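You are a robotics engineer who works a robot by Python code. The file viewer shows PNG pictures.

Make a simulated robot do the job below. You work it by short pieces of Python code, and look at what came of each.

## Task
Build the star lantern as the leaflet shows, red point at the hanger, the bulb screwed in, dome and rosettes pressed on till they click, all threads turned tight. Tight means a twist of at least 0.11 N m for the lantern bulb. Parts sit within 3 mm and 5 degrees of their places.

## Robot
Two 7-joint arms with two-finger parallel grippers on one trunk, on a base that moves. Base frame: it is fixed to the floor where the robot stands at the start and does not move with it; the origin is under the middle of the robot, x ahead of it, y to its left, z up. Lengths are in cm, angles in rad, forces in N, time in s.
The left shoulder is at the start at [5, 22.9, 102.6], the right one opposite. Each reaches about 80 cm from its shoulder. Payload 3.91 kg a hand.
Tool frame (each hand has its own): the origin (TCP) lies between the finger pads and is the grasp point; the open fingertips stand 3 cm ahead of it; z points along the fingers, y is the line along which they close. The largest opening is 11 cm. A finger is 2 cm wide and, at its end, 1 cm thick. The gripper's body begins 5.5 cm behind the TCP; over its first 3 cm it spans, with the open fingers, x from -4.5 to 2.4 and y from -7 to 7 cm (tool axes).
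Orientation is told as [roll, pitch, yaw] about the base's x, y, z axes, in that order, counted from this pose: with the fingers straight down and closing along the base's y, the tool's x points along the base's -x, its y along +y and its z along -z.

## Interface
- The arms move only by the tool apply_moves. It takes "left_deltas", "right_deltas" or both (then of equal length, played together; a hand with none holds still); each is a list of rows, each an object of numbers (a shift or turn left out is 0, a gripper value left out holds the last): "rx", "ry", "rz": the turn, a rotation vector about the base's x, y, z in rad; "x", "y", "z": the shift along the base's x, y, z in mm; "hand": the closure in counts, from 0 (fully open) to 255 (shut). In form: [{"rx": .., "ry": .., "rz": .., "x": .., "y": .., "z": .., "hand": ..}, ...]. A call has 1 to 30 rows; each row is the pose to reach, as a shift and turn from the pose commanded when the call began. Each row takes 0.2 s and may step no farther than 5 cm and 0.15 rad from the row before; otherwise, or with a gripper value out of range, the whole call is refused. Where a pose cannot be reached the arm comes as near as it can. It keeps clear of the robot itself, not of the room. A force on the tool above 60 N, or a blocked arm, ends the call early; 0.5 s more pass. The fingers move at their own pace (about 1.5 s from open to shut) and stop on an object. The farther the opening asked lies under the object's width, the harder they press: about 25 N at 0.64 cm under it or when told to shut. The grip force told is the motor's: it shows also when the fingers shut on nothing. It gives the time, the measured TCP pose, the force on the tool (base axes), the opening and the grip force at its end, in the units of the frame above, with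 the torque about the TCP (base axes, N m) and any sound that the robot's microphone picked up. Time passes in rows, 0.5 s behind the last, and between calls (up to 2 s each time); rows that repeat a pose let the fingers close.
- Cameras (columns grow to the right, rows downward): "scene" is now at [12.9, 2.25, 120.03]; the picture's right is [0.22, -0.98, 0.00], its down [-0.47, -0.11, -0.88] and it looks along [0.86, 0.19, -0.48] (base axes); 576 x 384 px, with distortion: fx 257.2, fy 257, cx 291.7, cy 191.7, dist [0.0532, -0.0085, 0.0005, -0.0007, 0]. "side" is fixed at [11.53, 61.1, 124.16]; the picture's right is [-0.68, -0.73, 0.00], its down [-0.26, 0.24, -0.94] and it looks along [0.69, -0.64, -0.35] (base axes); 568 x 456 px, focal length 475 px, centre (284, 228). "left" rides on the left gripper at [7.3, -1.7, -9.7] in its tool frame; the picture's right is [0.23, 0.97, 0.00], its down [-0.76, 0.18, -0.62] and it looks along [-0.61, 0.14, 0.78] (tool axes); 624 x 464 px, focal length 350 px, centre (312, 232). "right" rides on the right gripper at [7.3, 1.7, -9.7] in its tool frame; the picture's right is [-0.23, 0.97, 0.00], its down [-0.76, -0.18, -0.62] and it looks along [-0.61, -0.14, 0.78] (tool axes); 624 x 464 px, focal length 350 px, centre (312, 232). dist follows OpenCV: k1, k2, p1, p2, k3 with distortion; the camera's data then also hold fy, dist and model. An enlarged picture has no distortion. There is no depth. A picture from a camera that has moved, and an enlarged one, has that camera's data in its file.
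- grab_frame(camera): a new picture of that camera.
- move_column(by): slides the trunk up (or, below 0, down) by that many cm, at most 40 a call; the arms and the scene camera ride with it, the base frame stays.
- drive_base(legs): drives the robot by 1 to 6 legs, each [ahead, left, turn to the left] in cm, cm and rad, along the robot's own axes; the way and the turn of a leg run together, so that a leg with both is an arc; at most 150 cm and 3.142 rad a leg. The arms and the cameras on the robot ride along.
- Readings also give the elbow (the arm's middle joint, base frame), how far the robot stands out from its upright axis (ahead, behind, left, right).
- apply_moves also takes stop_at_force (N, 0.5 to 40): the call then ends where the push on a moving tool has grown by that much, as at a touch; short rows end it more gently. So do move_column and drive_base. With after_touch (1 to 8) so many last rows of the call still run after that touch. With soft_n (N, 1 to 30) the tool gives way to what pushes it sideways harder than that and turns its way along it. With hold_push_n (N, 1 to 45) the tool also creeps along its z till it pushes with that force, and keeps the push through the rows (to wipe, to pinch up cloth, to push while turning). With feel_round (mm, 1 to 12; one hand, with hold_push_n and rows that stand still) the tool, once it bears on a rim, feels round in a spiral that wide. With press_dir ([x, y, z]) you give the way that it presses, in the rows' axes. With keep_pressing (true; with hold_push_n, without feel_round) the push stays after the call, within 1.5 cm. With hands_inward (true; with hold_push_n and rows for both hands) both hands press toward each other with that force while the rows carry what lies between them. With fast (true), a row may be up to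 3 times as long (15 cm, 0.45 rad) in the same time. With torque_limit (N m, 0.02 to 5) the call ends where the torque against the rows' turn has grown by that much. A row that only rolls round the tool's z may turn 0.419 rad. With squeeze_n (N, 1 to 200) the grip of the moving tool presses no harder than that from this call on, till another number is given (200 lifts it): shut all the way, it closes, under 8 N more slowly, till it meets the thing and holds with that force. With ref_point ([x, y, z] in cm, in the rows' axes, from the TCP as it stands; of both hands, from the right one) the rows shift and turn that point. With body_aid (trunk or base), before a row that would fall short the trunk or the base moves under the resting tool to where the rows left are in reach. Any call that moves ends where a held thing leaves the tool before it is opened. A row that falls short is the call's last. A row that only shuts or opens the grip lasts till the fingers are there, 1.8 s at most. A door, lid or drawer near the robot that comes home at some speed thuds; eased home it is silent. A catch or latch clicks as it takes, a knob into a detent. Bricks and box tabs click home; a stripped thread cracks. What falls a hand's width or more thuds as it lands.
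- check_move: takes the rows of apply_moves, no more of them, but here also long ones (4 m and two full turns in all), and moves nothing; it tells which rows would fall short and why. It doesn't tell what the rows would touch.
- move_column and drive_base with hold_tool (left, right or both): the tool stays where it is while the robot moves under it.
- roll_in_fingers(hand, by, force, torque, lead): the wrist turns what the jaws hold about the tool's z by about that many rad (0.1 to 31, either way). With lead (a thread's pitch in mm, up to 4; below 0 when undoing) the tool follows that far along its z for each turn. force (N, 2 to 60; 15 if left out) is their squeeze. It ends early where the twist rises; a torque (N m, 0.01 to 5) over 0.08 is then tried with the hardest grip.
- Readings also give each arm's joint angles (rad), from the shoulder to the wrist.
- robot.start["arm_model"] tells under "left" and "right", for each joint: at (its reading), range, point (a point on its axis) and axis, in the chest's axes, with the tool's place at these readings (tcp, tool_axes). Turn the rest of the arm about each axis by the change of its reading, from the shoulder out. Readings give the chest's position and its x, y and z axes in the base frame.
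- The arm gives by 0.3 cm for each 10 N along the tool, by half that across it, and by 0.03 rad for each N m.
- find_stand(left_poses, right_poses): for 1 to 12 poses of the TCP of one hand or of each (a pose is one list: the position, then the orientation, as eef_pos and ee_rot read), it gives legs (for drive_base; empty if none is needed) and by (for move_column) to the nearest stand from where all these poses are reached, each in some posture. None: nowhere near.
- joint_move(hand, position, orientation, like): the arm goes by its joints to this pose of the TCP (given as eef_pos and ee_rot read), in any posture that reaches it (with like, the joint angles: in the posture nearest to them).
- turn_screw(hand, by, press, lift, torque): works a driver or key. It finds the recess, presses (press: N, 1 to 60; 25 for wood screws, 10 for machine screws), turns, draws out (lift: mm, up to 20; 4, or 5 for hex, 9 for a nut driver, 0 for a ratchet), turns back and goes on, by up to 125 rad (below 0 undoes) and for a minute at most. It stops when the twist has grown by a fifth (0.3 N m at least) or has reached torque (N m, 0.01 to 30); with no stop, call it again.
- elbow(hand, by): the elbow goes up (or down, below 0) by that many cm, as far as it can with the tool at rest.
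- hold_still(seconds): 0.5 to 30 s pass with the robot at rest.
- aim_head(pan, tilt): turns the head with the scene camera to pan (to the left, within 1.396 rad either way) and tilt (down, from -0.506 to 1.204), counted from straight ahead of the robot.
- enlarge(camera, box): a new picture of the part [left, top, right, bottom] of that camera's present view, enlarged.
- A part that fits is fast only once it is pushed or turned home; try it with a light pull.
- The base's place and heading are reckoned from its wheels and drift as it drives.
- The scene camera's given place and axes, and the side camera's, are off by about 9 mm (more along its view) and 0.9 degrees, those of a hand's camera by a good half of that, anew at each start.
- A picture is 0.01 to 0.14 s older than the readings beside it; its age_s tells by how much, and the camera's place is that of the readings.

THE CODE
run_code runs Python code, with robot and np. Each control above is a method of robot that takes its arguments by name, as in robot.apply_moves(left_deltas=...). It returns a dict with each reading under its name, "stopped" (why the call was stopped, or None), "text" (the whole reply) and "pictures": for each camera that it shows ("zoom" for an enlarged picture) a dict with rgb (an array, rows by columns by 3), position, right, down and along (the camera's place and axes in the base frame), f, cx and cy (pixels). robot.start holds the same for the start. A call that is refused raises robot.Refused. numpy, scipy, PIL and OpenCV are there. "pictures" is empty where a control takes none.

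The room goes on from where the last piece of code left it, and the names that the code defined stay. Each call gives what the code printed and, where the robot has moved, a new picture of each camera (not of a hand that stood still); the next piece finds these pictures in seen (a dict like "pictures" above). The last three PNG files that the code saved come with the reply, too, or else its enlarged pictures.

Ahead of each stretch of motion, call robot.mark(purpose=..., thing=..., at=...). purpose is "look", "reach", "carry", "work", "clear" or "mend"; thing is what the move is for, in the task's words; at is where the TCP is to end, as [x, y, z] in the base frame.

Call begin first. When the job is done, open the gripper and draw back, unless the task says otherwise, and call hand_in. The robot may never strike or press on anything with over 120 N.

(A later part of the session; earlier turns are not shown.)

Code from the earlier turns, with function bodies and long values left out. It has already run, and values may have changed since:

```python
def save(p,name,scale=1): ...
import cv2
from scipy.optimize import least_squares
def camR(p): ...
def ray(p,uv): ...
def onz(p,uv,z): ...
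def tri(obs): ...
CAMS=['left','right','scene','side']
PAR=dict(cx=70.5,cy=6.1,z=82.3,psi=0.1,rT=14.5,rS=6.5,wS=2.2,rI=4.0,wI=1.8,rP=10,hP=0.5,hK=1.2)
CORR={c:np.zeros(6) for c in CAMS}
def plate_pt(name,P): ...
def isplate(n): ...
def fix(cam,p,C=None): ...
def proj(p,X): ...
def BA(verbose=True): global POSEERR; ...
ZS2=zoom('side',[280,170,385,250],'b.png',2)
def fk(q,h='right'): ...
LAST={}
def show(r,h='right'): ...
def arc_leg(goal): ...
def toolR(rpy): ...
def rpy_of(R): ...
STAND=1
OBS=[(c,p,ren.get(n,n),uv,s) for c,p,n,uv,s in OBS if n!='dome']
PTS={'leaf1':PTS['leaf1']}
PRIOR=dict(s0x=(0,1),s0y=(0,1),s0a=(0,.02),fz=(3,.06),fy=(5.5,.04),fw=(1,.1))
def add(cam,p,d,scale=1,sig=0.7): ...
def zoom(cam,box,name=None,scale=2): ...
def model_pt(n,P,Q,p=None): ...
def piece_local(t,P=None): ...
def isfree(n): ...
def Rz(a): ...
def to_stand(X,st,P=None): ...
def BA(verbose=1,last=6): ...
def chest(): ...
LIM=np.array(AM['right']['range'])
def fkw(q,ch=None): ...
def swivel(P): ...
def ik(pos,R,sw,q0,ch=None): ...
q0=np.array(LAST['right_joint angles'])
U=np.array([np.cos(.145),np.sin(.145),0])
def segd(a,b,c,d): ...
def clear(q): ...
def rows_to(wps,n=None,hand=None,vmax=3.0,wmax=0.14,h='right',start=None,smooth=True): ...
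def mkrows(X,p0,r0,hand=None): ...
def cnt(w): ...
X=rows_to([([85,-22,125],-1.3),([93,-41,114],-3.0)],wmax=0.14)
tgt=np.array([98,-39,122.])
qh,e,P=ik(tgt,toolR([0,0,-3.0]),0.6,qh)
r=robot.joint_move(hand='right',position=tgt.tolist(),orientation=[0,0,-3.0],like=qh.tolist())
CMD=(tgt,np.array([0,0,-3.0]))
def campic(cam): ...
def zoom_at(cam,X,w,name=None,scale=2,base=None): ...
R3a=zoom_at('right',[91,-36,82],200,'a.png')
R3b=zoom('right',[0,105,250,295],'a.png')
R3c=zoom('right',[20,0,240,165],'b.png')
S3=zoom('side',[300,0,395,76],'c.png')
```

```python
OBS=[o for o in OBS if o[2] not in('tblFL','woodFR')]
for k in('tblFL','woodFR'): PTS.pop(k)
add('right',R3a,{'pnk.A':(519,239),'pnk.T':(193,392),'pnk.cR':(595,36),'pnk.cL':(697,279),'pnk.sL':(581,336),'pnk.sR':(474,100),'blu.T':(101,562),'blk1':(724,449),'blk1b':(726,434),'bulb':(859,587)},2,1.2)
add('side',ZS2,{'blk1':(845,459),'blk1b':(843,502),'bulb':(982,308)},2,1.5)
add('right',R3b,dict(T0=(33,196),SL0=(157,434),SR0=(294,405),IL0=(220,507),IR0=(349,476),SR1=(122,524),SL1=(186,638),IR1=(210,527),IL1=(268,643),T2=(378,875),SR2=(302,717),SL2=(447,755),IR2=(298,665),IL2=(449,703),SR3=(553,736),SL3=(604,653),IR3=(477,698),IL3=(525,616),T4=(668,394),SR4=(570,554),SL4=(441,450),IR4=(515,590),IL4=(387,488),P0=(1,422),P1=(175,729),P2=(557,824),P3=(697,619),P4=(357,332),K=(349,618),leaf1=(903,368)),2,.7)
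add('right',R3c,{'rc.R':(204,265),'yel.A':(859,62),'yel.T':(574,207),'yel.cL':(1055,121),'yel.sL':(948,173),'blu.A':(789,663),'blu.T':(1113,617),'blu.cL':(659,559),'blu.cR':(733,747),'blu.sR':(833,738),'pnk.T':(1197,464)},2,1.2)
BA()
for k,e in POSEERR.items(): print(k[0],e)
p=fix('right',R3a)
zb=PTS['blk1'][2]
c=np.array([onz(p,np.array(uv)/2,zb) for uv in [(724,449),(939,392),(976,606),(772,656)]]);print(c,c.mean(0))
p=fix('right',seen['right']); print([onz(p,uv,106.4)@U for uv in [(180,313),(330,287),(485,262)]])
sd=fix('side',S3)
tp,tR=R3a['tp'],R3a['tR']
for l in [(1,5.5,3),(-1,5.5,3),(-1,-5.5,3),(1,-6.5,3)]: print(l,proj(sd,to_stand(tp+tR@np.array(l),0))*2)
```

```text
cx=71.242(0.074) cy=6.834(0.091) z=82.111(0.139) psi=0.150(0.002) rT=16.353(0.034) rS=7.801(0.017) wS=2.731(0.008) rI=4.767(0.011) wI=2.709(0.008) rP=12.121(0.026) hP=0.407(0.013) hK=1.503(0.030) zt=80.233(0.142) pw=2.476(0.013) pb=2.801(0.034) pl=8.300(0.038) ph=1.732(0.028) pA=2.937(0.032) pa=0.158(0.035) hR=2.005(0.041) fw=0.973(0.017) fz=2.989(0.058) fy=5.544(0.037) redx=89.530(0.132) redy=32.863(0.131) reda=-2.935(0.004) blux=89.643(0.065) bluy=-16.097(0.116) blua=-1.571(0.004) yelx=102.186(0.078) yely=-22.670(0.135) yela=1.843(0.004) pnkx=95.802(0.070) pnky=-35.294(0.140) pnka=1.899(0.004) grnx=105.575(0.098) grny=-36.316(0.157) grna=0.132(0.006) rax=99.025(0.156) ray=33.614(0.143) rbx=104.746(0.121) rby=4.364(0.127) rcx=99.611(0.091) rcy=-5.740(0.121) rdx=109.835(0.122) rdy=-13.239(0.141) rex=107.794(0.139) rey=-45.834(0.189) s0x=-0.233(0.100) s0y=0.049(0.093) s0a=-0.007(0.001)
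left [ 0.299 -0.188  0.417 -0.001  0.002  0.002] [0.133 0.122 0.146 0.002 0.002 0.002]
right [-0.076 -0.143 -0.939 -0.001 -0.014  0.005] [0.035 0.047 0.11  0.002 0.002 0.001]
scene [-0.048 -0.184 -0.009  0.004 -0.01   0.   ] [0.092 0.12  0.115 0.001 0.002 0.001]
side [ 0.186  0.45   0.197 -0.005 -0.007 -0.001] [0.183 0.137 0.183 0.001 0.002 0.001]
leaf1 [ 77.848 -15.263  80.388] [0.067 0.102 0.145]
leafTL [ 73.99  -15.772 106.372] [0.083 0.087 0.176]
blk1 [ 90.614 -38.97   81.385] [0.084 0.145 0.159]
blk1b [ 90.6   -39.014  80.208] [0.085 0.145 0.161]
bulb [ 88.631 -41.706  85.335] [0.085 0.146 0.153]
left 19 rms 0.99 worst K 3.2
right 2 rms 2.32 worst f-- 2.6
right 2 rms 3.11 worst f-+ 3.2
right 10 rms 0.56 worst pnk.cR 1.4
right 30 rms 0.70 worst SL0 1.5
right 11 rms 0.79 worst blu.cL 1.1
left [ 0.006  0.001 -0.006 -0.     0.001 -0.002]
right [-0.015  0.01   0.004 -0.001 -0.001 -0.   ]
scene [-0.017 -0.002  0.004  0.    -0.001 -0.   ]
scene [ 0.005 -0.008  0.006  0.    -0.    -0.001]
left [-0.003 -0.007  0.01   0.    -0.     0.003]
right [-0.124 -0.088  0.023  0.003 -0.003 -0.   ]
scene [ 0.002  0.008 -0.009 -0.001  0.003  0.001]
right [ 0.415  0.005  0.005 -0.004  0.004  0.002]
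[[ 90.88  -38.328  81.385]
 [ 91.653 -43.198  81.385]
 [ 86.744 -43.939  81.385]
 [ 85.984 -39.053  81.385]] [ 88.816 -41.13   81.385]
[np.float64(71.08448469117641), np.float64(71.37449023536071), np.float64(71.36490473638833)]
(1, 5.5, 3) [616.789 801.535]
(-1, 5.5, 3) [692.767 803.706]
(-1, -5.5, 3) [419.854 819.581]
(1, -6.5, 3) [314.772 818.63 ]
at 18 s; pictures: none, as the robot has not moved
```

```python
import inspect
PSIG=np.array([.03,.03,.03,.0012,.0012,.0012])
_mp=model_pt
def model_pt(n,P,Q,p=None):
    if n[0]=='g' and n[1] in '+-':
        return _mp('f'+n[1:3],P,Q,p)
    return _mp(n,P,Q,p)
def isfree(n): return not(isplate(n) or '.' in n or (n[0] in 'fg' and n[1] in '+-'))
def BA(verbose=1,last=6):
    for cam,p,n,uv,s in OBS:
        if isfree(n) and n not in PTS:
            ob=[(fix(c,q),u) for c,q,m,u,_ in OBS if m==n]
            PTS[n]=tri(ob)[0] if len(ob)>1 else onz(*ob[0],82)
    keys=list(PAR); pn=list(PTS)
    poses=list(dict.fromkeys((c,tuple(p['position'])) for c,p,*_ in OBS if c!='side'))
    x0=np.concatenate([[PAR[k] for k in keys]]+[CORR[c] for c in CAMS]+[PTS[n] for n in pn]+[POSEERR.get(k,np.zeros(6)) for k in poses])
    groups={}
    for o in OBS: groups.setdefault((id(o[1]),o[2][:2] in('f+','f-')),[]).append(o)
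    G=[]
    for (i_,fin),g in groups.items():
        cam,p=g[0][:2]; G.append((cam,p,camR(p),[o[2] for o in g],np.array([o[3] for o in g]),np.array([o[4] for o in g])[:,None],fin,(cam,tuple(p['position']))))
    def unpack(x):
        P=dict(zip(keys,x)); i=len(keys); C={c:x[i+6*j:i+6*j+6] for j,c in enumerate(CAMS)}; i+=24
        Q={n:x[i+3*j:i+3*j+3] for j,n in enumerate(pn)}; i+=3*len(pn)
        E={k:x[i+6*j:i+6*j+6] for j,k in enumerate(poses)}
        return P,C,Q,E
    def f(x,detail=False):
        P,C,Q,E=unpack(x); out=[];det=[];cache={}
        for cam,p,R,ns,uv,sg,fin,key in G:
            c=C[cam]+(0 if fin else E.get(key,0))
            for n in ns:
                if fin or n[0]=='g' or n not in cache: cache[n]=model_pt(n,P,Q,p)
            X=np.array([cache[n] for n in ns])
            if not fin: X=to_stand(X,0 if cam=='side' else p['stand'],P)
            v=(X-p['position']-R@c[:3])@(R@cv2.Rodrigues(c[3:])[0])
            e=v[:,:2]/v[:,2:]*p['f']*(1+P.get('F'+cam,0))+[p['cx'],p['cy']]-uv; z=(e/sg).ravel(); out.append(z/(1+(z/3)**2)**.25); det.append((cam,ns,e))
        if detail: return det
        for c in CAMS:
            k=0.55 if c in('left','right') else 1
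            out.append(C[c]/(k*np.array([.5,.5,.9,.012,.012,.012])))
        for k,e in E.items(): out.append(e/PSIG)
        for n in pn: out.append((Q[n]-PTS[n])/50)
        out.append(np.array([(P[k]-m)/s_ for k,(m,s_) in PRIOR.items()]))
        return np.concatenate(out)
    s=least_squares(f,x0,x_scale='jac',max_nfev=40)
    P,C,Q,E=unpack(s.x); PAR.update(P);CORR.update(C);PTS.update(Q);POSEERR.update(E)
    sd=np.sqrt(np.diag(np.linalg.pinv(s.jac.T@s.jac))); Ps,Cs,Qs,_=unpack(sd)
    print('cost',s.cost,s.nfev)
    if verbose:
        print(' '.join('%s=%.3f(%.3f)'%(k,v,Ps[k]) for k,v in PAR.items()))
        for c in CAMS: print(c,CORR[c][:3],CORR[c][3:]*1000,Cs[c])
        for n in pn: print(n,PTS[n],Qs[n])
        for cam,ns,e in f(s.x,True)[-last:]:
            m=np.linalg.norm(e,axis=1); print(cam,len(ns),'rms %.2f'%np.sqrt((m**2).mean()),'worst',ns[m.argmax()],'%.1f'%m.max())
        for k in poses[-8:]: print('  pose',k[0],E[k][:3],E[k][3:]*1000)
add('side',S3,{'g++':(648,802),'g-+':(724,805),'g--':(445,821)},2,1.5)
BA()
```

```text
cost 172.36794925494908 6
cx=71.163(0.054) cy=7.311(0.054) z=82.134(0.090) psi=0.157(0.001) rT=16.371(0.026) rS=7.809(0.013) wS=2.734(0.007) rI=4.772(0.009) wI=2.712(0.007) rP=12.135(0.019) hP=0.409(0.013) hK=1.500(0.028) zt=80.237(0.092) pw=2.477(0.012) pb=2.783(0.032) pl=8.330(0.035) ph=1.728(0.026) pA=2.935(0.031) pa=0.183(0.034) hR=2.001(0.039) fw=0.973(0.014) fz=2.979(0.057) fy=5.532(0.021) redx=89.349(0.092) redy=33.523(0.091) reda=-2.928(0.003) blux=89.705(0.042) bluy=-15.486(0.050) blua=-1.565(0.003) yelx=102.283(0.049) yely=-22.016(0.047) yela=1.849(0.004) pnkx=95.981(0.043) pnky=-34.688(0.046) pnka=1.905(0.003) grnx=105.704(0.071) grny=-35.582(0.053) grna=0.136(0.006) rax=98.833(0.113) ray=34.334(0.098) rbx=104.721(0.089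) rby=5.071(0.063) rcx=99.617(0.062) rcy=-5.076(0.054) rdx=109.888(0.092) rdy=-12.509(0.061) rex=108.035(0.115) rey=-45.133(0.099) s0x=-0.275(0.081) s0y=0.002(0.078) s0a=-0.012(0.001)
left [ 0.423 -0.227  0.359] [-3.705  6.234 -0.445] [0.116 0.114 0.118 0.002 0.002 0.002]
right [-0.142 -0.157 -0.911] [-1.868 -9.293  1.926] [0.024 0.042 0.07  0.001 0.001 0.001]
scene [-0.154 -0.283  0.005] [  4.076 -12.618  -1.979] [0.078 0.098 0.08  0.001 0.001 0.001]
side [ 0.14   0.366 -0.108] [-6.119 -9.286 -1.743] [0.146 0.105 0.144 0.001 0.002 0.001]
leaf1 [ 77.911 -14.755  80.395] [0.051 0.047 0.096]
leafTL [ 74.014 -15.371 106.451] [0.07  0.047 0.138]
blk1 [ 90.824 -38.395  81.387] [0.062 0.064 0.116]
blk1b [ 90.811 -38.436  80.208] [0.063 0.065 0.118]
bulb [ 88.858 -41.151  85.346] [0.062 0.064 0.112]
right 2 rms 1.14 worst f+- 1.5
right 2 rms 0.68 worst f++ 0.8
right 10 rms 0.46 worst pnk.A 0.9
right 30 rms 0.72 worst SR1 1.4
right 11 rms 0.58 worst blu.cL 1.2
side 3 rms 1.10 worst g-+ 1.8
  pose left [-0.003 -0.007 -0.008] [ 0.727 -0.581 -0.959]
  pose right [0.003 0.017 0.003] [-0.939 -0.448  0.792]
  pose scene [ 0.008 -0.003 -0.003] [-0.157  0.557  0.115]
  pose scene [-0.012  0.005 -0.008] [ 0.016 -0.75   0.156]
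  pose right [-0.001 -0.013  0.007] [ 0.989 -0.257 -0.13 ]
  pose scene [ 0.004 -0.003  0.01 ] [ 0.181  0.066 -0.29 ]
  pose left [0.008 0.004 0.009] [-0.849  0.787  0.944]
  pose right [-0.004 -0.001 -0.015] [-0.231  0.446 -0.807]
at 18 s; pictures: none, as the robot has not moved
```

```python
def go(wps,hand=None,check=True,pad=0,**kw):
    global CMD
    rk={k:kw.pop(k) for k in('n','vmax','wmax','smooth') if k in kw}
    X=rows_to(wps,**rk)
    if pad: X=np.r_[X,np.repeat(X[-1:],pad,0)]
    assert len(X)<=30,len(X)
    rows=mkrows(X,*CMD,hand=hand)
    if check:
        t=robot.check_move(right_deltas=rows)['text']
        if 'short' in t: print('NOT MOVED:',t); raise SystemExit
    r=robot.apply_moves(right_deltas=rows,**kw); show(r)
    if r['stopped'] or 'hold_push_n' in kw or 'soft_n' in kw: sync(X[-1][5])
    else: CMD=(X[-1][:3].copy(),X[-1][3:].copy())
    return r
def sync(near=None):
    global CMD
    near=CMD[1][2] if near is None else near
    e=np.array(LAST['right_ee_rot']); e[2]+=2*np.pi*np.round((near-e[2])/2/np.pi); CMD=(np.array(LAST['right_eef_pos']),e)
r=go([([90,-41,104],-3.0),([88.86,-41.15,93],-3.0)],hand=cnt(5.5))
q=np.array(LAST['right_joint angles']);P=fkw(q)[2];print(swivel(P),clear(q))
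q2,e,P=ik(np.array([88.86,-41.15,85.7]),toolR([0,0,-3]),swivel(P),q);print(clear(q2))
R4=zoom_at('right',[90,-40,83],200,'a.png')
```

```text
t 21.0 stopped None | pos [88.92, -41.29, 92.88] rot [-0.001, 0.002, -3.0] F [-0.5, 0.9, 0.3] T [0.03, -0.06, -0.02] open 5.5 grip 0.1
   q [0.052, 2.084, -1.077, 1.902, -1.122, 0.532, 0.565] elbow [75.37, -50.32, 137.26] base [31.47, -25.2, 0.949] chest [31.13, -25.03, 123.48]
   >> right joints allow a turn about the tool's z of: [4.189, -3.665]
   >> stops so far: 1
0.5010801533899131 [27.5 12.2 11. ]
[23.9  9.3 11.1]
at 21 s; pictures: scene, right, side, a.png
```

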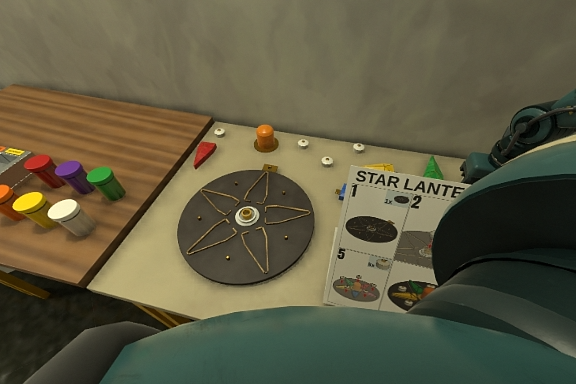

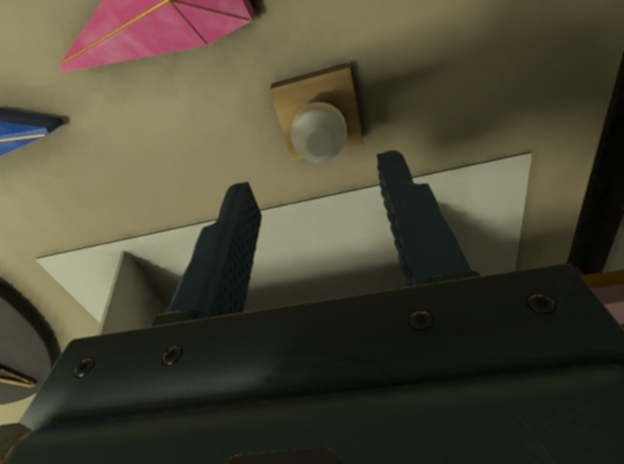

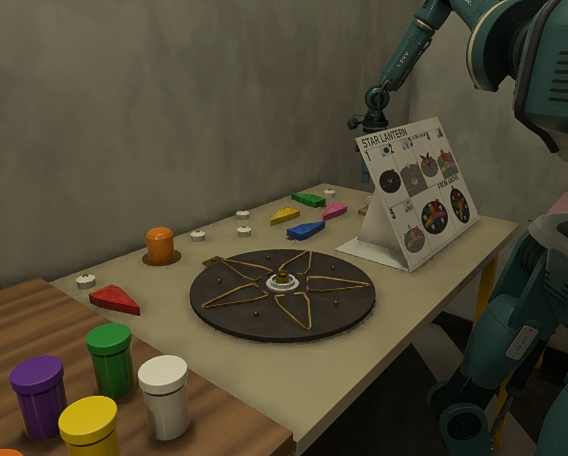

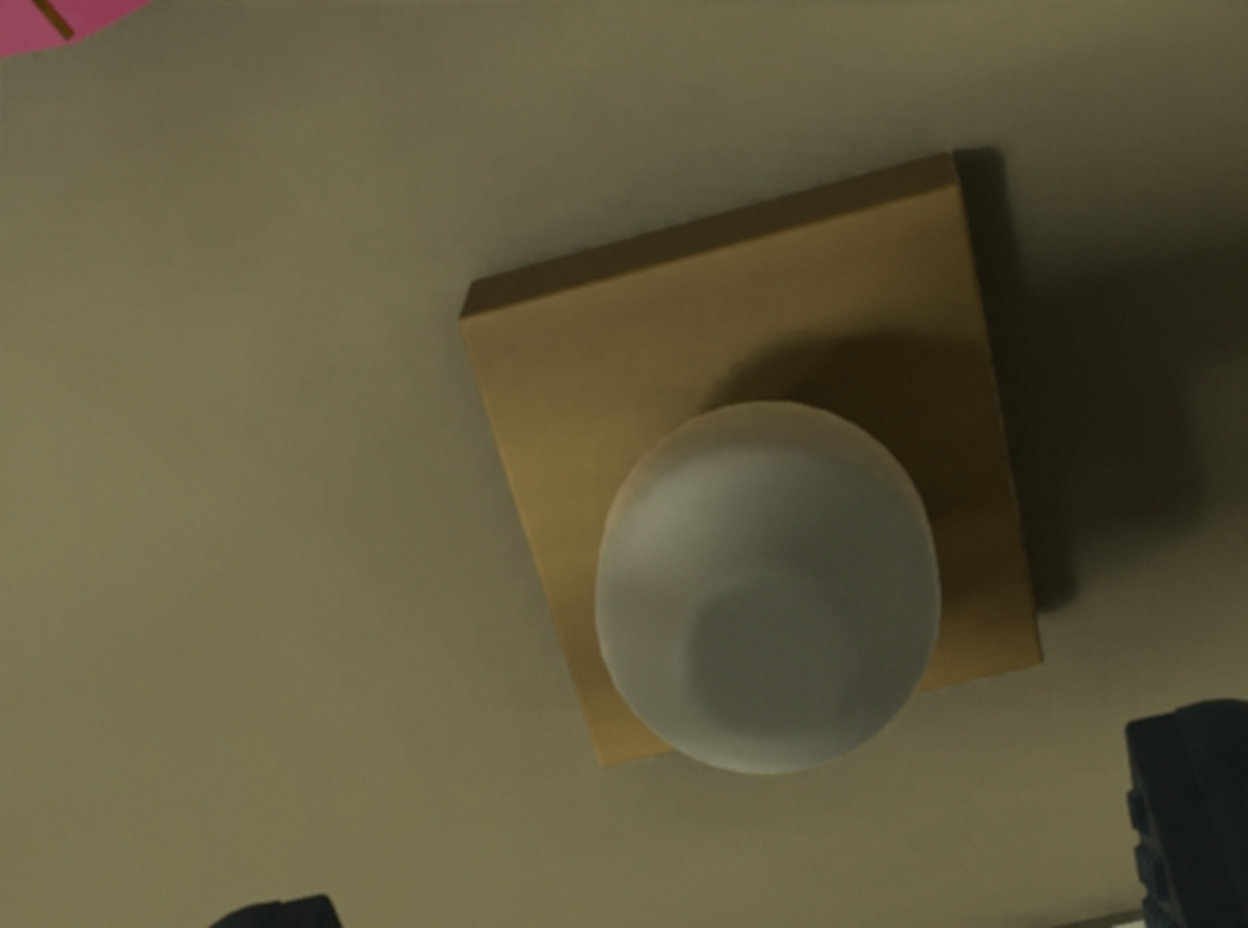

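```python
p=fix('right',R4)
for n in('bulb','blk1','blk1b'): print(n,proj(p,PTS[n])*2+.5)
add('right',R4,{'blk1':(459,319),'blk1b':(472,281),'blk2':(959,186),'blk3':(1042,661),'blk4':(599,767)},2,1.2)
add('right',R4,{'bulb':(769,659)},2,2)
add('right',R3a,{'blk2':(939,392),'blk3':(976,606),'blk4':(772,656)},2,1)
w=dict(seen['right']); add('right',w,{'leaf1':(36,258),'pnk.T':(61.5,68),'blu.T':(46.5,131.5),'pnk.cL':(253,20),'pnk.sL':(207,45)},1,.7)
BA()
print(np.mean([PTS['blk%d'%i] for i in(1,2,3,4)],0))
p=fix('right',R4); print(onz(p,(384.3,329.3),PTS['bulb'][2]), np.linalg.norm(onz(p,(595/2,303),84)-onz(p,(941/2,300),84)))
```

```text
bulb [757.161 676.117]
blk1 [454.739 335.947]
blk1b [471.116 300.784]
cost 180.76986343928806 6
cx=71.174(0.051) cy=7.351(0.049) z=82.029(0.081) psi=0.157(0.001) rT=16.407(0.021) rS=7.826(0.011) wS=2.740(0.007) rI=4.782(0.008) wI=2.718(0.007) rP=12.161(0.016) hP=0.410(0.013) hK=1.503(0.028) zt=80.141(0.083) pw=2.485(0.012) pb=2.815(0.028) pl=8.326(0.030) ph=1.730(0.026) pA=2.942(0.031) pa=0.163(0.030) hR=2.009(0.039) fw=0.975(0.014) fz=2.979(0.057) fy=5.544(0.019) redx=89.365(0.090) redy=33.624(0.079) reda=-2.928(0.003) blux=89.755(0.037) bluy=-15.506(0.045) blua=-1.565(0.003) yelx=102.356(0.041) yely=-21.999(0.042) yela=1.849(0.004) pnkx=96.040(0.034) pnky=-34.706(0.036) pnka=1.905(0.003) grnx=105.821(0.061) grny=-35.615(0.047) grna=0.136(0.006) rax=98.891(0.112) ray=34.445(0.087) rbx=104.798(0.085) rby=5.121(0.059) rcx=99.684(0.058) rcy=-5.048(0.051) rdx=109.979(0.087) rdy=-12.493(0.059) rex=108.130(0.110) rey=-45.183(0.094) s0x=-0.212(0.076) s0y=0.003(0.077) s0a=-0.012(0.001)
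left [ 0.496 -0.223  0.357] [-3.597  6.402 -0.8  ] [0.11  0.114 0.117 0.002 0.002 0.002]
right [-0.138 -0.151 -0.949] [-1.876 -9.299  1.339] [0.023 0.042 0.064 0.001 0.001 0.001]
scene [-0.15  -0.232 -0.035] [  4.288 -12.999  -2.243] [0.077 0.096 0.075 0.001 0.001 0.001]
side [ 0.108  0.455 -0.259] [-5.865 -9.779 -1.555] [0.145 0.101 0.126 0.001 0.002 0.001]
leaf1 [ 77.958 -14.759  80.279] [0.046 0.043 0.085]
leafTL [ 74.037 -15.383 106.396] [0.069 0.044 0.136]
blk1 [ 90.892 -38.423  81.293] [0.042 0.037 0.107]
blk1b [ 90.909 -38.443  80.114] [0.042 0.038 0.109]
bulb [ 88.908 -41.231  85.251] [0.05  0.041 0.103]
blk2 [ 91.339 -43.382  80.038] [0.405 0.118 1.583]
blk3 [ 86.595 -44.099  80.809] [0.303 0.079 0.683]
blk4 [ 86.031 -39.162  81.348] [0.181 0.051 0.382]
right 13 rms 0.66 worst pnk.cR 1.2
right 30 rms 0.75 worst SR1 1.4
right 11 rms 0.61 worst blu.cL 1.1
side 3 rms 0.93 worst g-+ 1.4
right 6 rms 0.59 worst bulb 1.2
right 5 rms 0.73 worst pnk.cL 1.3
  pose right [0.003 0.015 0.009] [-0.745 -0.65   0.773]
  pose scene [ 0.005 -0.002 -0.003] [-0.179  0.275  0.19 ]
  pose scene [-0.011  0.005 -0.007] [-0.038 -0.631  0.134]
  pose right [ 0.003 -0.013  0.011] [0.81  0.095 0.207]
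  pose scene [ 0.006 -0.004  0.009] [ 0.26   0.226 -0.346]
  pose left [0.01  0.007 0.009] [-1.037  0.817  0.912]
  pose right [ 0.012 -0.021 -0.022] [ 0.809  0.724 -0.416]
  pose right [-0.006  0.033 -0.003] [-1.325 -0.01  -0.849]
[ 88.714 -41.266  80.872]
[ 88.967 -41.267  85.251] 3.1911306505188985
at 21 s; pictures: none, as the robot has not moved
```

```python
robot.mark(purpose='reach',thing='lantern bulb',at=[88.93,-41.2,85.65])
r=go([([88.93,-41.2,85.65],-3.0)],n=5,pad=2,hand=[cnt(5.5),cnt(5.2),cnt(4.8),cnt(4.4),cnt(4.4),cnt(4.4),255],squeeze_n=12)
R5=zoom_at('right',[88.9,-41.2,83],170,'a.png')
zoom('side',[330,100,430,225],'b.png');
```

```text
t 23.6 stopped None | pos [88.91, -41.19, 85.67] rot [-0.001, 0.0, -3.002] F [0.9, 0.0, 0.3] T [-0.01, -0.01, 0.03] open 3.06 grip 12.3
   q [-0.101, 1.883, -0.997, 1.785, -1.302, 0.463, 0.7] elbow [78.18, -50.02, 131.56] base [31.47, -25.2, 0.949] chest [31.13, -25.03, 123.48]
   >> left_mean force: [-0.1, -0.03, 0.08]
   >> right_mean force: [-0.07, -0.35, -0.15]
   >> right joints allow a turn about the tool's z of: [4.363, -3.665]
   >> stops so far: 1
at 24 s; pictures: scene, right, side, a.png, b.png
```

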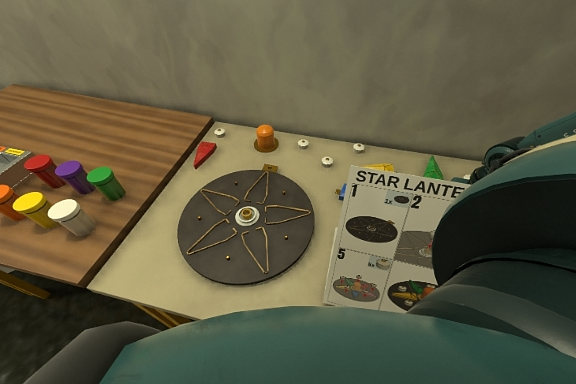

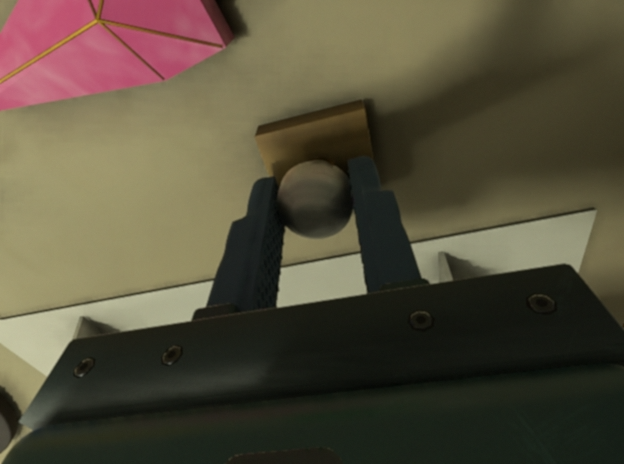

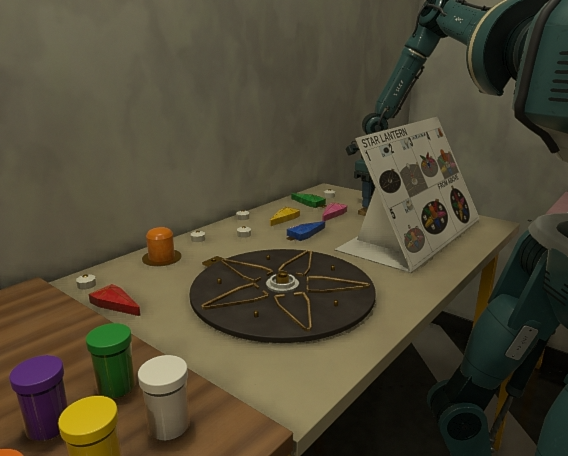

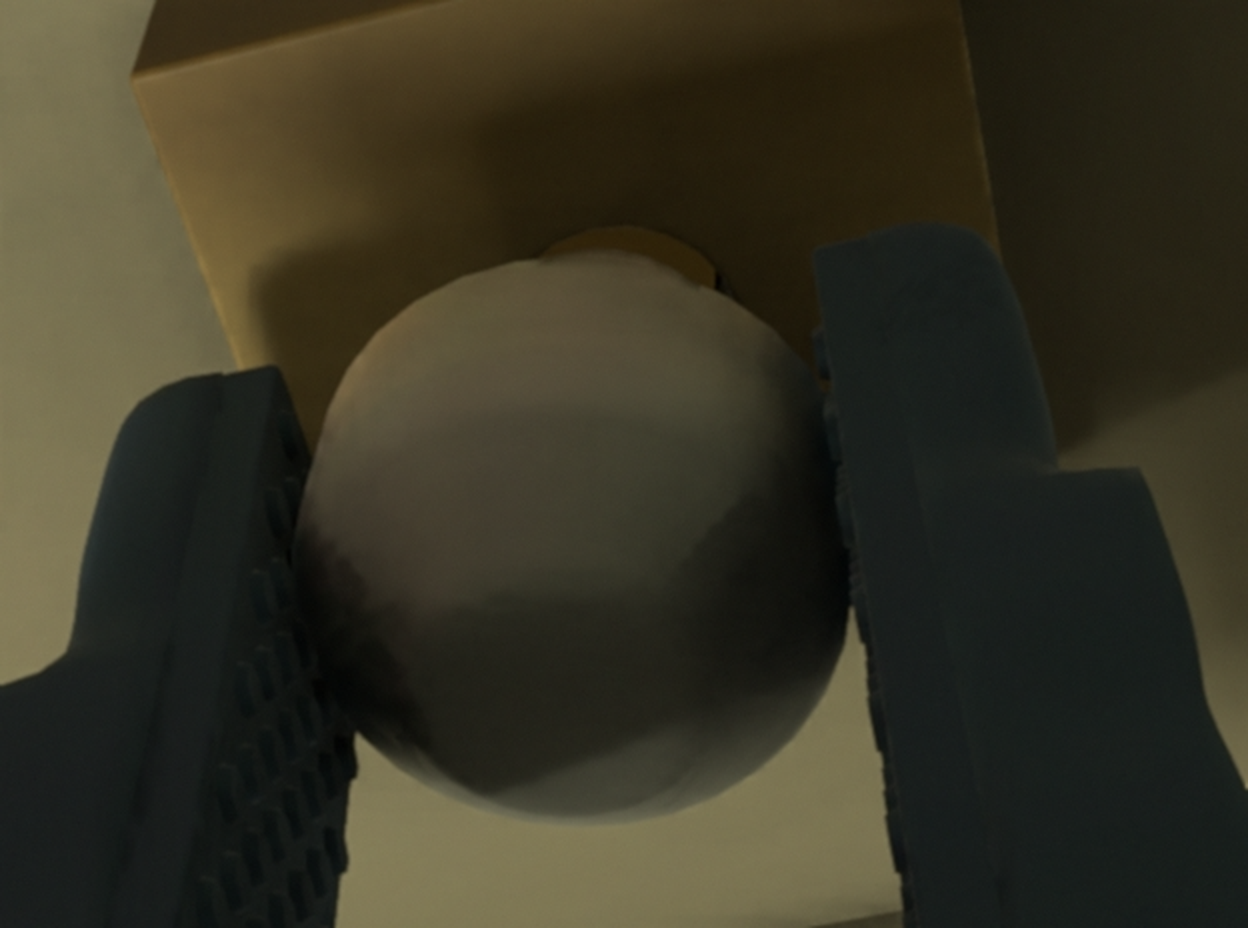

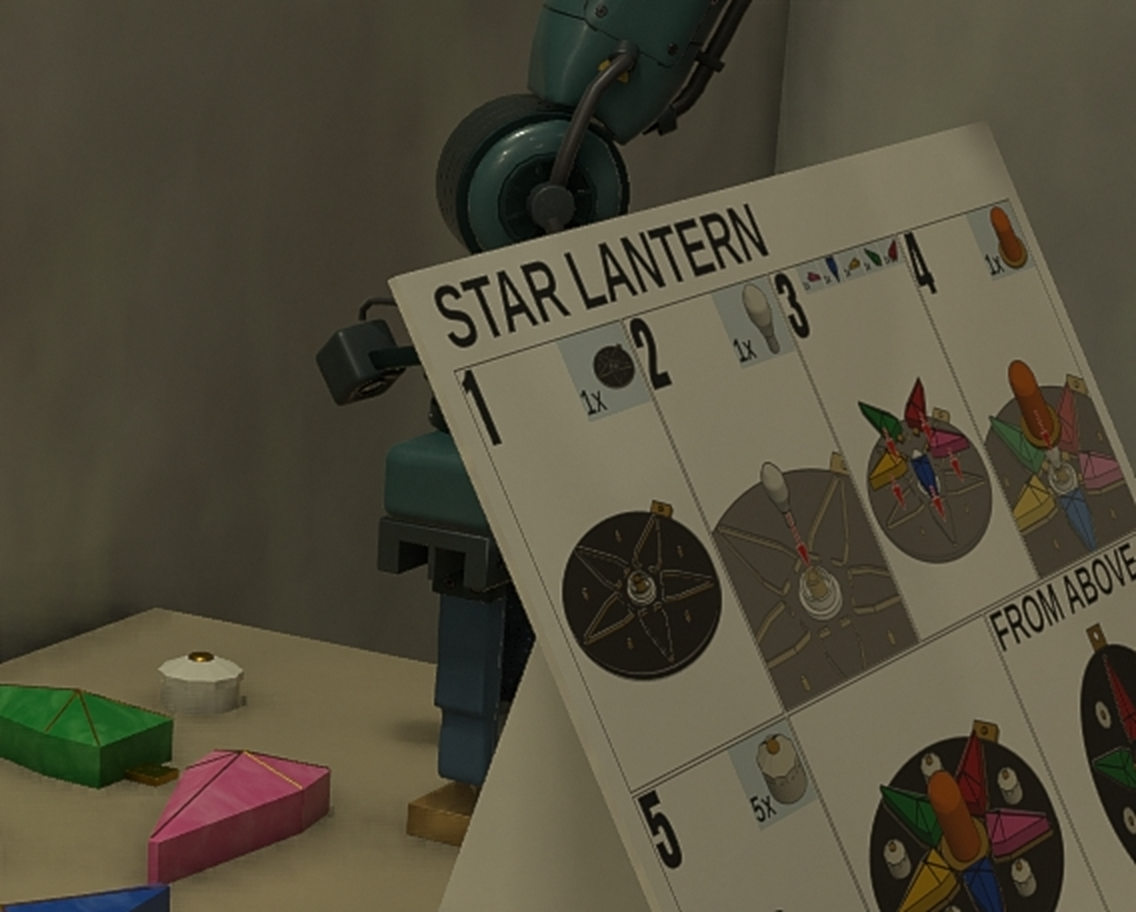

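```python
def sim(X,q,W=None,ch=None):
    q=np.array(q,float); out=[]
    for x in X:
        Rt=toolR(x[3:])
        for it in range(25):
            t,R,P,A=fkw(q,ch); e=np.r_[(x[:3]-t)/100,cv2.Rodrigues(Rt@R.T)[0].ravel()]
            if np.linalg.norm(e)<1e-4: break
            J=np.r_[np.cross(A,(t-P)/100).T,A.T]; free=np.ones(7)
            for k in range(3):
                Jw=J*free; dq=Jw.T@np.linalg.solve(Jw@Jw.T+1e-5*np.eye(6),e)
                bad=((q<=LIM[:,0]+.02)&(dq<0))|((q>=LIM[:,1]-.02)&(dq>0))
                if not bad.any(): break
                free[bad]=0
            dq*=min(1,.05/max(1e-9,abs(dq).max())); q=np.clip(q+dq,LIM[:,0]+.01,LIM[:,1]-.01)
        out.append((q.copy(),np.linalg.norm(e)))
    return out
X=rows_to([([90,-41,104],-3.0),([88.86,-41.15,93],-3.0)],start=([98,-39,122],[0,0,-3]))
print(sim(X,[0.098,2.436,-0.703,1.431,-0.609,1.332,0.169])[-1])
def plan(wps,step=2,**k):
    X=rows_to(wps,**k); o=sim(X,LAST['right_joint angles'])
    for i in sorted(set(list(range(0,len(X),step))+[len(X)-1])):
        q,e=o[i];P=fkw(q)[2]; print(i+1,X[i][[0,1,2,5]].round(1),q.round(2),'%.3f'%e,P[3].round(0),'sw %.2f'%swivel(P),clear(q))
    if len(X)<=30: print(robot.check_move(right_deltas=mkrows(X,*CMD))['text'])
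plan([([88.93,-41.2,93],-3.0),([90,-15,97],-2.7),([71.2,7.35,93],-2.0)])
q=np.array(LAST['right_joint angles'])
for lift in ([90,-40,100],[93,-30,104],[90,-15,100]):
    qa=sim(rows_to([([88.93,-41.2,93],-3.0),(lift,-3.0)]),q)[-1][0]
    qb,e,P=ik(np.array([71.2,7.35,98]),toolR([0,0,-2.]),1.1,np.array([1.65,.4,-2.26,1.48,-1.4,.93,.7]));print(qa,qb,e)
    for s_ in np.linspace(0,1,7):
        qq=qa+(qb-qa)*s_; t,R,P,A=fkw(qq); print(t,rpy_of(R),P[3],clear(qq))
```

```text
(array([-0.099,  2.135, -1.011,  1.907, -0.967,  0.456,  0.465]), np.float64(5.816412679060778e-08))
1 [ 88.9 -41.2  88.5  -3. ] [-0.05  1.97 -1.03  1.84 -1.22  0.48  0.64] 0.000 [ 77. -50. 134.] sw 0.49 [25.6 10.4 11. ]
3 [ 89.  -39.5  92.9  -3. ] [ 0.01  2.08 -1.    1.91 -1.15  0.55  0.61] 0.000 [ 76. -50. 137.] sw 0.53 [27.3 12.5 11.3]
5 [ 89.2 -34.2  94.1  -2.9] [-0.08  2.06 -0.77  1.93 -1.24  0.65  0.74] 0.000 [ 77. -48. 137.] sw 0.64 [26.8 14.  12.3]
7 [ 89.4 -28.5  94.9  -2.9] [-0.22  1.99 -0.48  1.91 -1.32  0.79  0.85] 0.000 [ 79. -47. 135.] sw 0.79 [25.6 15.3 13.4]
9 [ 89.7 -22.9  95.8  -2.8] [-0.49  1.97 -0.09  1.86 -1.35  0.91  0.9 ] 0.000 [ 80. -45. 133.] sw 0.91 [24.2 16.6 14.4]
11 [ 89.8 -17.2  96.6  -2.7] [-0.75  2.1   0.18  1.78 -1.25  0.9   0.88] 0.000 [ 81. -40. 134.] sw 0.86 [24.3 17.9 15.4]
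13 [ 87.7 -12.3  96.5  -2.6] [-0.89  2.23  0.31  1.75 -1.2   0.87  0.87] 0.000 [ 82. -35. 134.] sw 0.81 [24.4 16.8 14.1]
15 [84.1 -7.9 95.7 -2.5] [-0.98  2.36  0.41  1.76 -1.2   0.83  0.88] 0.000 [ 82. -30. 134.] sw 0.78 [24.4 15.3 12.9]
17 [80.4 -3.6 95.  -2.3] [-1.07  2.49  0.5   1.74 -1.19  0.81  0.87] 0.000 [ 81. -26. 134.] sw 0.76 [24.2 15.4 14.1]
19 [76.7  0.8 94.2 -2.2] [-1.14  2.56  0.63  1.73 -1.24  0.86  0.86] 0.015 [ 80. -23. 133.] sw 0.83 [23.7 16.4 16.1]
21 [73.   5.2 93.4 -2.1] [-1.14  2.56  0.72  1.78 -1.28  0.92  0.82] 0.059 [ 80. -23. 133.] sw 0.90 [23.8 17.4 16.7]
22 [71.2  7.4 93.  -2. ] [-1.14  2.56  0.75  1.8  -1.3   0.95  0.79] 0.082 [ 80. -23. 133.] sw 0.93 [23.8 17.9 17. ]
every row is in reach
[ 0.159  2.229 -1.022  1.93  -0.984  0.709  0.48 ] [ 1.81   0.475 -2.127  1.569 -1.335  1.137  0.792] 8.045002986824098e-11
[ 90. -40. 100.] [-0.  0. -3.] [ 72.475 -50.511 141.049] [29.  17.6 12.3]
[ 86.71  -35.313  92.84 ] [-0.201 -0.15  -3.024] [ 74.887 -54.111 132.27 ] [25.5 12.6 11.5]
[ 82.669 -26.25   87.997] [-0.362 -0.278 -2.895] [ 78.01  -52.225 123.961] [17.6  9.3 12.3]
[ 78.247 -15.689  86.729] [-0.464 -0.321 -2.663] [ 81.162 -45.677 118.676] [12.5  8.5 12.3]
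[74.179 -6.127 88.515] [-0.453 -0.268 -2.407] [ 83.174 -36.392 117.963] [12.4  9.1 11.3]
[71.566  1.438 92.324] [-0.296 -0.15  -2.182] [ 82.788 -26.768 121.914] [15.8 11.7 17. ]
[71.2   7.35 98.  ] [-0.  0. -2.] [ 79.116 -18.968 129.184] [21.4 19.6 23.7]
[-0.039  2.166 -0.552  1.822 -1.014  0.937  0.712] [ 1.81   0.475 -2.127  1.569 -1.335  1.137  0.792] 8.045002986824098e-11
[ 93. -30. 104.] [-0. -0. -3.] [ 75.426 -47.582 139.905] [28.2 23.4 16.7]
[ 90.653 -29.692  97.538] [-0.187 -0.141 -3.081] [ 76.569 -52.317 131.715] [24.6 18.  15.4]
[ 86.148 -23.023  91.785] [-0.345 -0.286 -2.983] [ 78.668 -51.266 123.336] [16.9 12.4 14.6]
[ 80.41  -13.24   89.462] [-0.46  -0.346 -2.749] [ 81.213 -45.127 117.78 ] [11.7  9.8 13.3]
[74.716 -4.09  90.457] [-0.468 -0.292 -2.467] [ 83.011 -35.963 117.   ] [11.6  9.9 12.5]
[71.051  2.625 93.362] [-0.315 -0.159 -2.211] [ 82.665 -26.443 121.269] [15.3 12.  18. ]
[71.2   7.35 98.  ] [-0.  0. -2.] [ 79.116 -18.968 129.184] [21.4 19.6 23.7]
[-0.698  2.211  0.158  1.747 -1.105  0.915  1.109] [ 1.81   0.475 -2.127  1.569 -1.335  1.137  0.792] 8.045002986824098e-11
[ 90. -15. 100.] [ 0. -0. -3.] [ 80.652 -37.521 136.586] [25.7 20.3 15.9]
[ 93.637 -23.773  99.09 ] [-0.119 -0.053  3.046] [ 79.239 -47.407 132.776] [24.4 20.7 18.4]
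[ 90.255 -23.617  93.061] [-0.253 -0.24   3.02 ] [ 78.817 -51.006 124.466] [18.1 14.3 16.9]
[ 83.268 -14.817  88.761] [-0.402 -0.391 -3.037] [ 80.153 -47.082 116.736] [10.4  8.9 15.1]
[75.231 -4.059 89.316] [-0.497 -0.371 -2.654] [ 82.143 -37.663 114.25 ] [ 8.9  8.5 12.7]
[69.828  3.331 92.675] [-0.378 -0.198 -2.288] [ 82.514 -26.895 118.923] [13.4 10.5 18. ]
[71.2   7.35 98.  ] [-0.  0. -2.] [ 79.116 -18.968 129.184] [21.4 19.6 23.7]
at 24 s; pictures: scene, side
```

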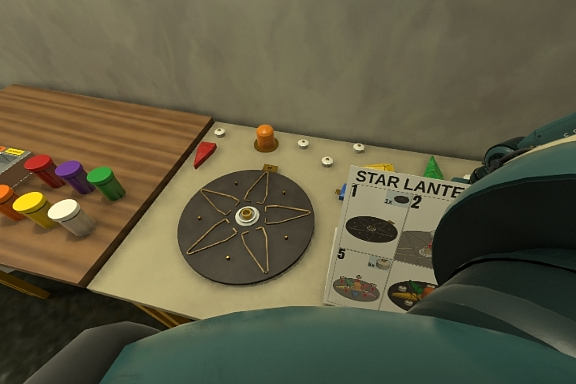

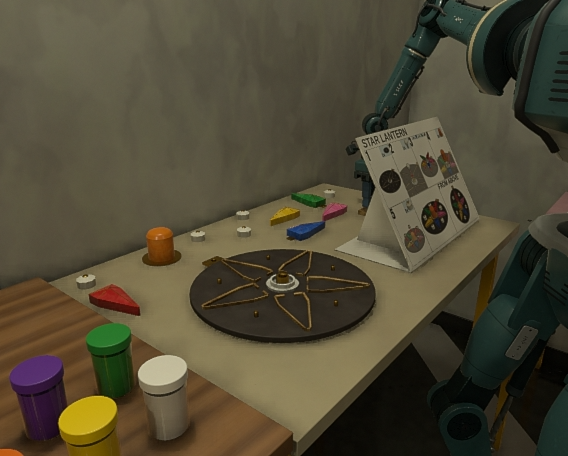

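```python
def arm():
    q=np.array(LAST['right_joint angles']);P=fkw(q)[2];print('swivel %.2f'%swivel(P),'clear',clear(q))
robot.mark(purpose='carry',thing='lantern bulb',at=[71.2,7.35,89.5])
r=go([([88.93,-41.2,93],-3.0),([90,-35,102],-2.9),([88,-20,107],-2.6)],vmax=2.6);arm()
```

```text
t 26.9 stopped None | pos [87.92, -19.92, 107.04] rot [0.003, 0.0, -2.601] F [0.7, -0.1, 0.0] T [-0.04, -0.02, 0.01] open 3.06 grip 12.3
   q [-0.248, 2.229, -0.141, 1.927, -1.035, 1.009, 0.646] elbow [76.62, -43.37, 141.22] base [31.47, -25.2, 0.949] chest [31.14, -25.0, 123.69]
   >> right joints allow a turn about the tool's z of: [2.618, -3.665]
   >> stops so far: 1
swivel 0.81 clear [28.3 23.7 13.1]
at 27 s; pictures: scene, right, side
```

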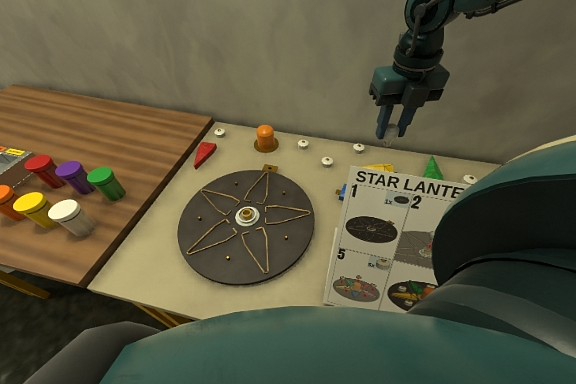

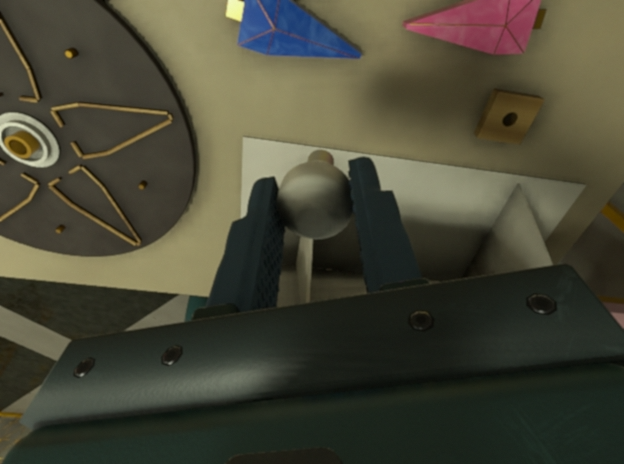

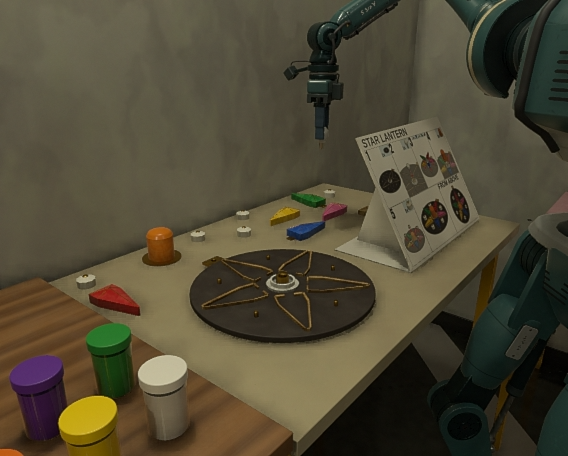

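```python
qa=np.array(LAST['right_joint angles'])
for zt_,sw in((100,1.0),(104,1.0),(104,1.3),(100,1.4)):
    qb,e,P=ik(np.array([71.2,7.35,zt_]),toolR([0,0,-2.]),sw,np.array([1.65,.4,-2.26,1.48,-1.4,.93,.7]));print(qa,qb,e)
    for s_ in np.linspace(0,1,7):
        qq=qa+(qb-qa)*s_; t,R,P,A=fkw(qq); print(t,rpy_of(R),P[3],clear(qq))
plan([([76,2,104],-2.2),([71.2,7.35,93],-2.0)])
tp=np.array(LAST['right_eef_pos'])
B6s=zoom_at('side',tp-[0,0,2],95,'a.png'); B6c=zoom_at('scene',tp-[0,0,2],96,'b.png'); B6r=zoom('right',[235,125,395,245],'c.png')
```

```text
[-0.248  2.229 -0.141  1.927 -1.035  1.009  0.646] [ 1.912  0.442 -2.22   1.581 -1.229  1.094  0.763] 1.1311260583117935e-09
[ 87.935 -19.996 107.169] [ 0.004 -0.001 -2.601] [ 76.584 -43.25  141.371] [28.3 23.7 13.1]
[ 89.171 -23.678 103.134] [-0.23  -0.058 -2.833] [ 76.947 -50.739 133.881] [25.8 21.3 14. ]
[ 85.888 -19.798  97.145] [-0.441 -0.201 -2.844] [ 78.532 -51.432 124.714] [18.3 14.9 13.2]
[ 79.74  -10.836  93.877] [-0.584 -0.293 -2.66 ] [ 81.058 -45.623 118.181] [12.  10.8 11.4]
[72.887 -2.025 94.074] [-0.588 -0.267 -2.394] [ 83.049 -35.886 117.318] [11.9 10.4 12.4]
[68.932  3.773 95.951] [-0.388 -0.155 -2.16 ] [ 82.591 -25.863 122.651] [16.5 13.4 18.8]
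[ 71.2    7.35 100.  ] [ 0.  0. -2.] [ 78.253 -18.74  132.169] [23.5 21.9 23.7]
[-0.248  2.229 -0.141  1.927 -1.035  1.009  0.646] [ 1.994  0.453 -2.204  1.593 -1.166  1.157  0.741] 1.960754426397239e-06
[ 87.935 -19.996 107.169] [ 0.004 -0.001 -2.601] [ 76.584 -43.25  141.371] [28.3 23.7 13.1]
[ 89.06  -23.457 103.667] [-0.239 -0.059 -2.829] [ 76.847 -50.844 133.947] [25.8 21.7 13.9]
[ 85.833 -19.301  98.352] [-0.462 -0.2   -2.829] [ 78.484 -51.495 124.851] [18.5 15.5 12.9]
[ 79.845 -10.192  95.897] [-0.614 -0.285 -2.632] [ 81.156 -45.572 118.6  ] [12.5 11.7 10.9]
[73.124 -1.433 96.875] [-0.613 -0.254 -2.362] [ 83.24  -35.84  118.294] [12.8 12.  12.9]
[69.169  4.171 99.397] [-0.4   -0.146 -2.136] [ 82.674 -26.12  124.315] [17.8 15.8 19.5]
[ 71.2    7.35 104.  ] [ 0.  0. -2.] [ 77.97  -19.652 134.353] [24.8 24.4 23.7]
[-0.248  2.229 -0.141  1.927 -1.035  1.009  0.646] [ 1.78   0.55  -1.887  1.593 -1.393  1.365  0.806] 5.597845437510411e-07
[ 87.935 -19.996 107.169] [ 0.004 -0.001 -2.601] [ 76.584 -43.25  141.371] [28.3 23.7 13.1]
[ 89.469 -23.69  104.318] [-0.186 -0.042 -2.802] [ 76.892 -50.433 134.484] [26.1 22.3 14.2]
[ 87.282 -20.997  99.364] [-0.363 -0.158 -2.82 ] [ 78.291 -51.68  125.89 ] [19.5 16.8 13.6]
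[ 82.712 -13.253  96.34 ] [-0.487 -0.24  -2.666] [ 80.635 -47.026 119.194] [12.9 12.4 12.1]
[77.078 -4.372 96.693] [-0.498 -0.225 -2.423] [ 82.783 -38.359 117.18 ] [11.7 12.  12.2]
[72.469  2.644 99.44 ] [-0.337 -0.131 -2.185] [ 83.109 -28.632 120.773] [15.  14.5 18.1]
[ 71.2    7.35 104.  ] [ 0.  0. -2.] [ 80.21  -20.742 128.79 ] [21.1 21.2 23.7]
[-0.248  2.229 -0.141  1.927 -1.035  1.009  0.646] [ 1.624  0.561 -1.793  1.582 -1.527  1.377  0.821] 2.9152146256547245e-11
[ 87.935 -19.996 107.169] [ 0.004 -0.001 -2.601] [ 76.584 -43.25  141.371] [28.3 23.7 13.1]
[ 89.681 -23.931 103.981] [-0.161 -0.037 -2.792] [ 77.035 -50.18  134.538] [26.1 22.2 14.4]
[ 87.763 -21.921  98.539] [-0.314 -0.145 -2.819] [ 78.336 -51.598 126.018] [19.6 16.7 14. ]
[ 83.468 -14.814  94.617] [-0.42  -0.228 -2.686] [ 80.415 -47.417 118.972] [12.7 11.9 12.9]
[78.043 -5.973 93.941] [-0.435 -0.222 -2.457] [ 82.375 -39.153 115.973] [10.5 10.6 12. ]
[73.284  1.671 95.965] [-0.301 -0.133 -2.214] [ 82.858 -29.337 118.113] [12.7 11.9 17.2]
[ 71.2    7.35 100.  ] [-0.  0. -2.] [ 80.606 -20.63  124.703] [18.1 17.4 23.7]
1 [ 86.6 -17.4 106.6  -2.6] [-0.35  2.26 -0.04  1.94 -1.03  0.98  0.67] 0.000 [ 77. -41. 141.] sw 0.80 [28.2 22.8 12.2]
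3 [ 83.8 -12.3 105.9  -2.5] [-0.52  2.36  0.15  1.93 -1.    0.93  0.71] 0.000 [ 78. -36. 142.] sw 0.74 [28.1 21.3 10.4]
5 [ 81.   -7.1 105.2  -2.4] [-0.67  2.48  0.3   1.88 -0.96  0.9   0.73] 0.000 [ 78. -31. 142.] sw 0.70 [28.  21.1 11.4]
7 [ 78.2  -2.  104.5  -2.3] [-0.83  2.56  0.49  1.8  -0.99  0.94  0.76] 0.000 [ 78. -27. 140.] sw 0.74 [27.4 22.5 14.8]
9 [ 75.6   2.4 102.6  -2.2] [-1.06  2.56  0.78  1.7  -1.16  1.07  0.83] 0.000 [ 80. -24. 135.] sw 0.93 [25.1 22.2 18.6]
11 [73.4  4.9 97.9 -2.1] [-1.14  2.56  0.81  1.74 -1.26  1.02  0.83] 0.033 [ 80. -23. 134.] sw 0.96 [24.1 19.8 18.4]
13 [71.2  7.4 93.  -2. ] [-1.14  2.56  0.75  1.8  -1.3   0.94  0.79] 0.083 [ 80. -23. 133.] sw 0.93 [24.  18.  16.9]
right hand would fall short: row 10, 11, 12, 13 (row 10: joint 1, 2 at its end (1 is at the shoulder); short by 0.5 cm and 0.0 rad; another posture of the arm reaches the last pose; with body_aid the robot looks for a place from which the rows are in reach)
at 27 s; pictures: scene, side, a.png, b.png, c.png
```

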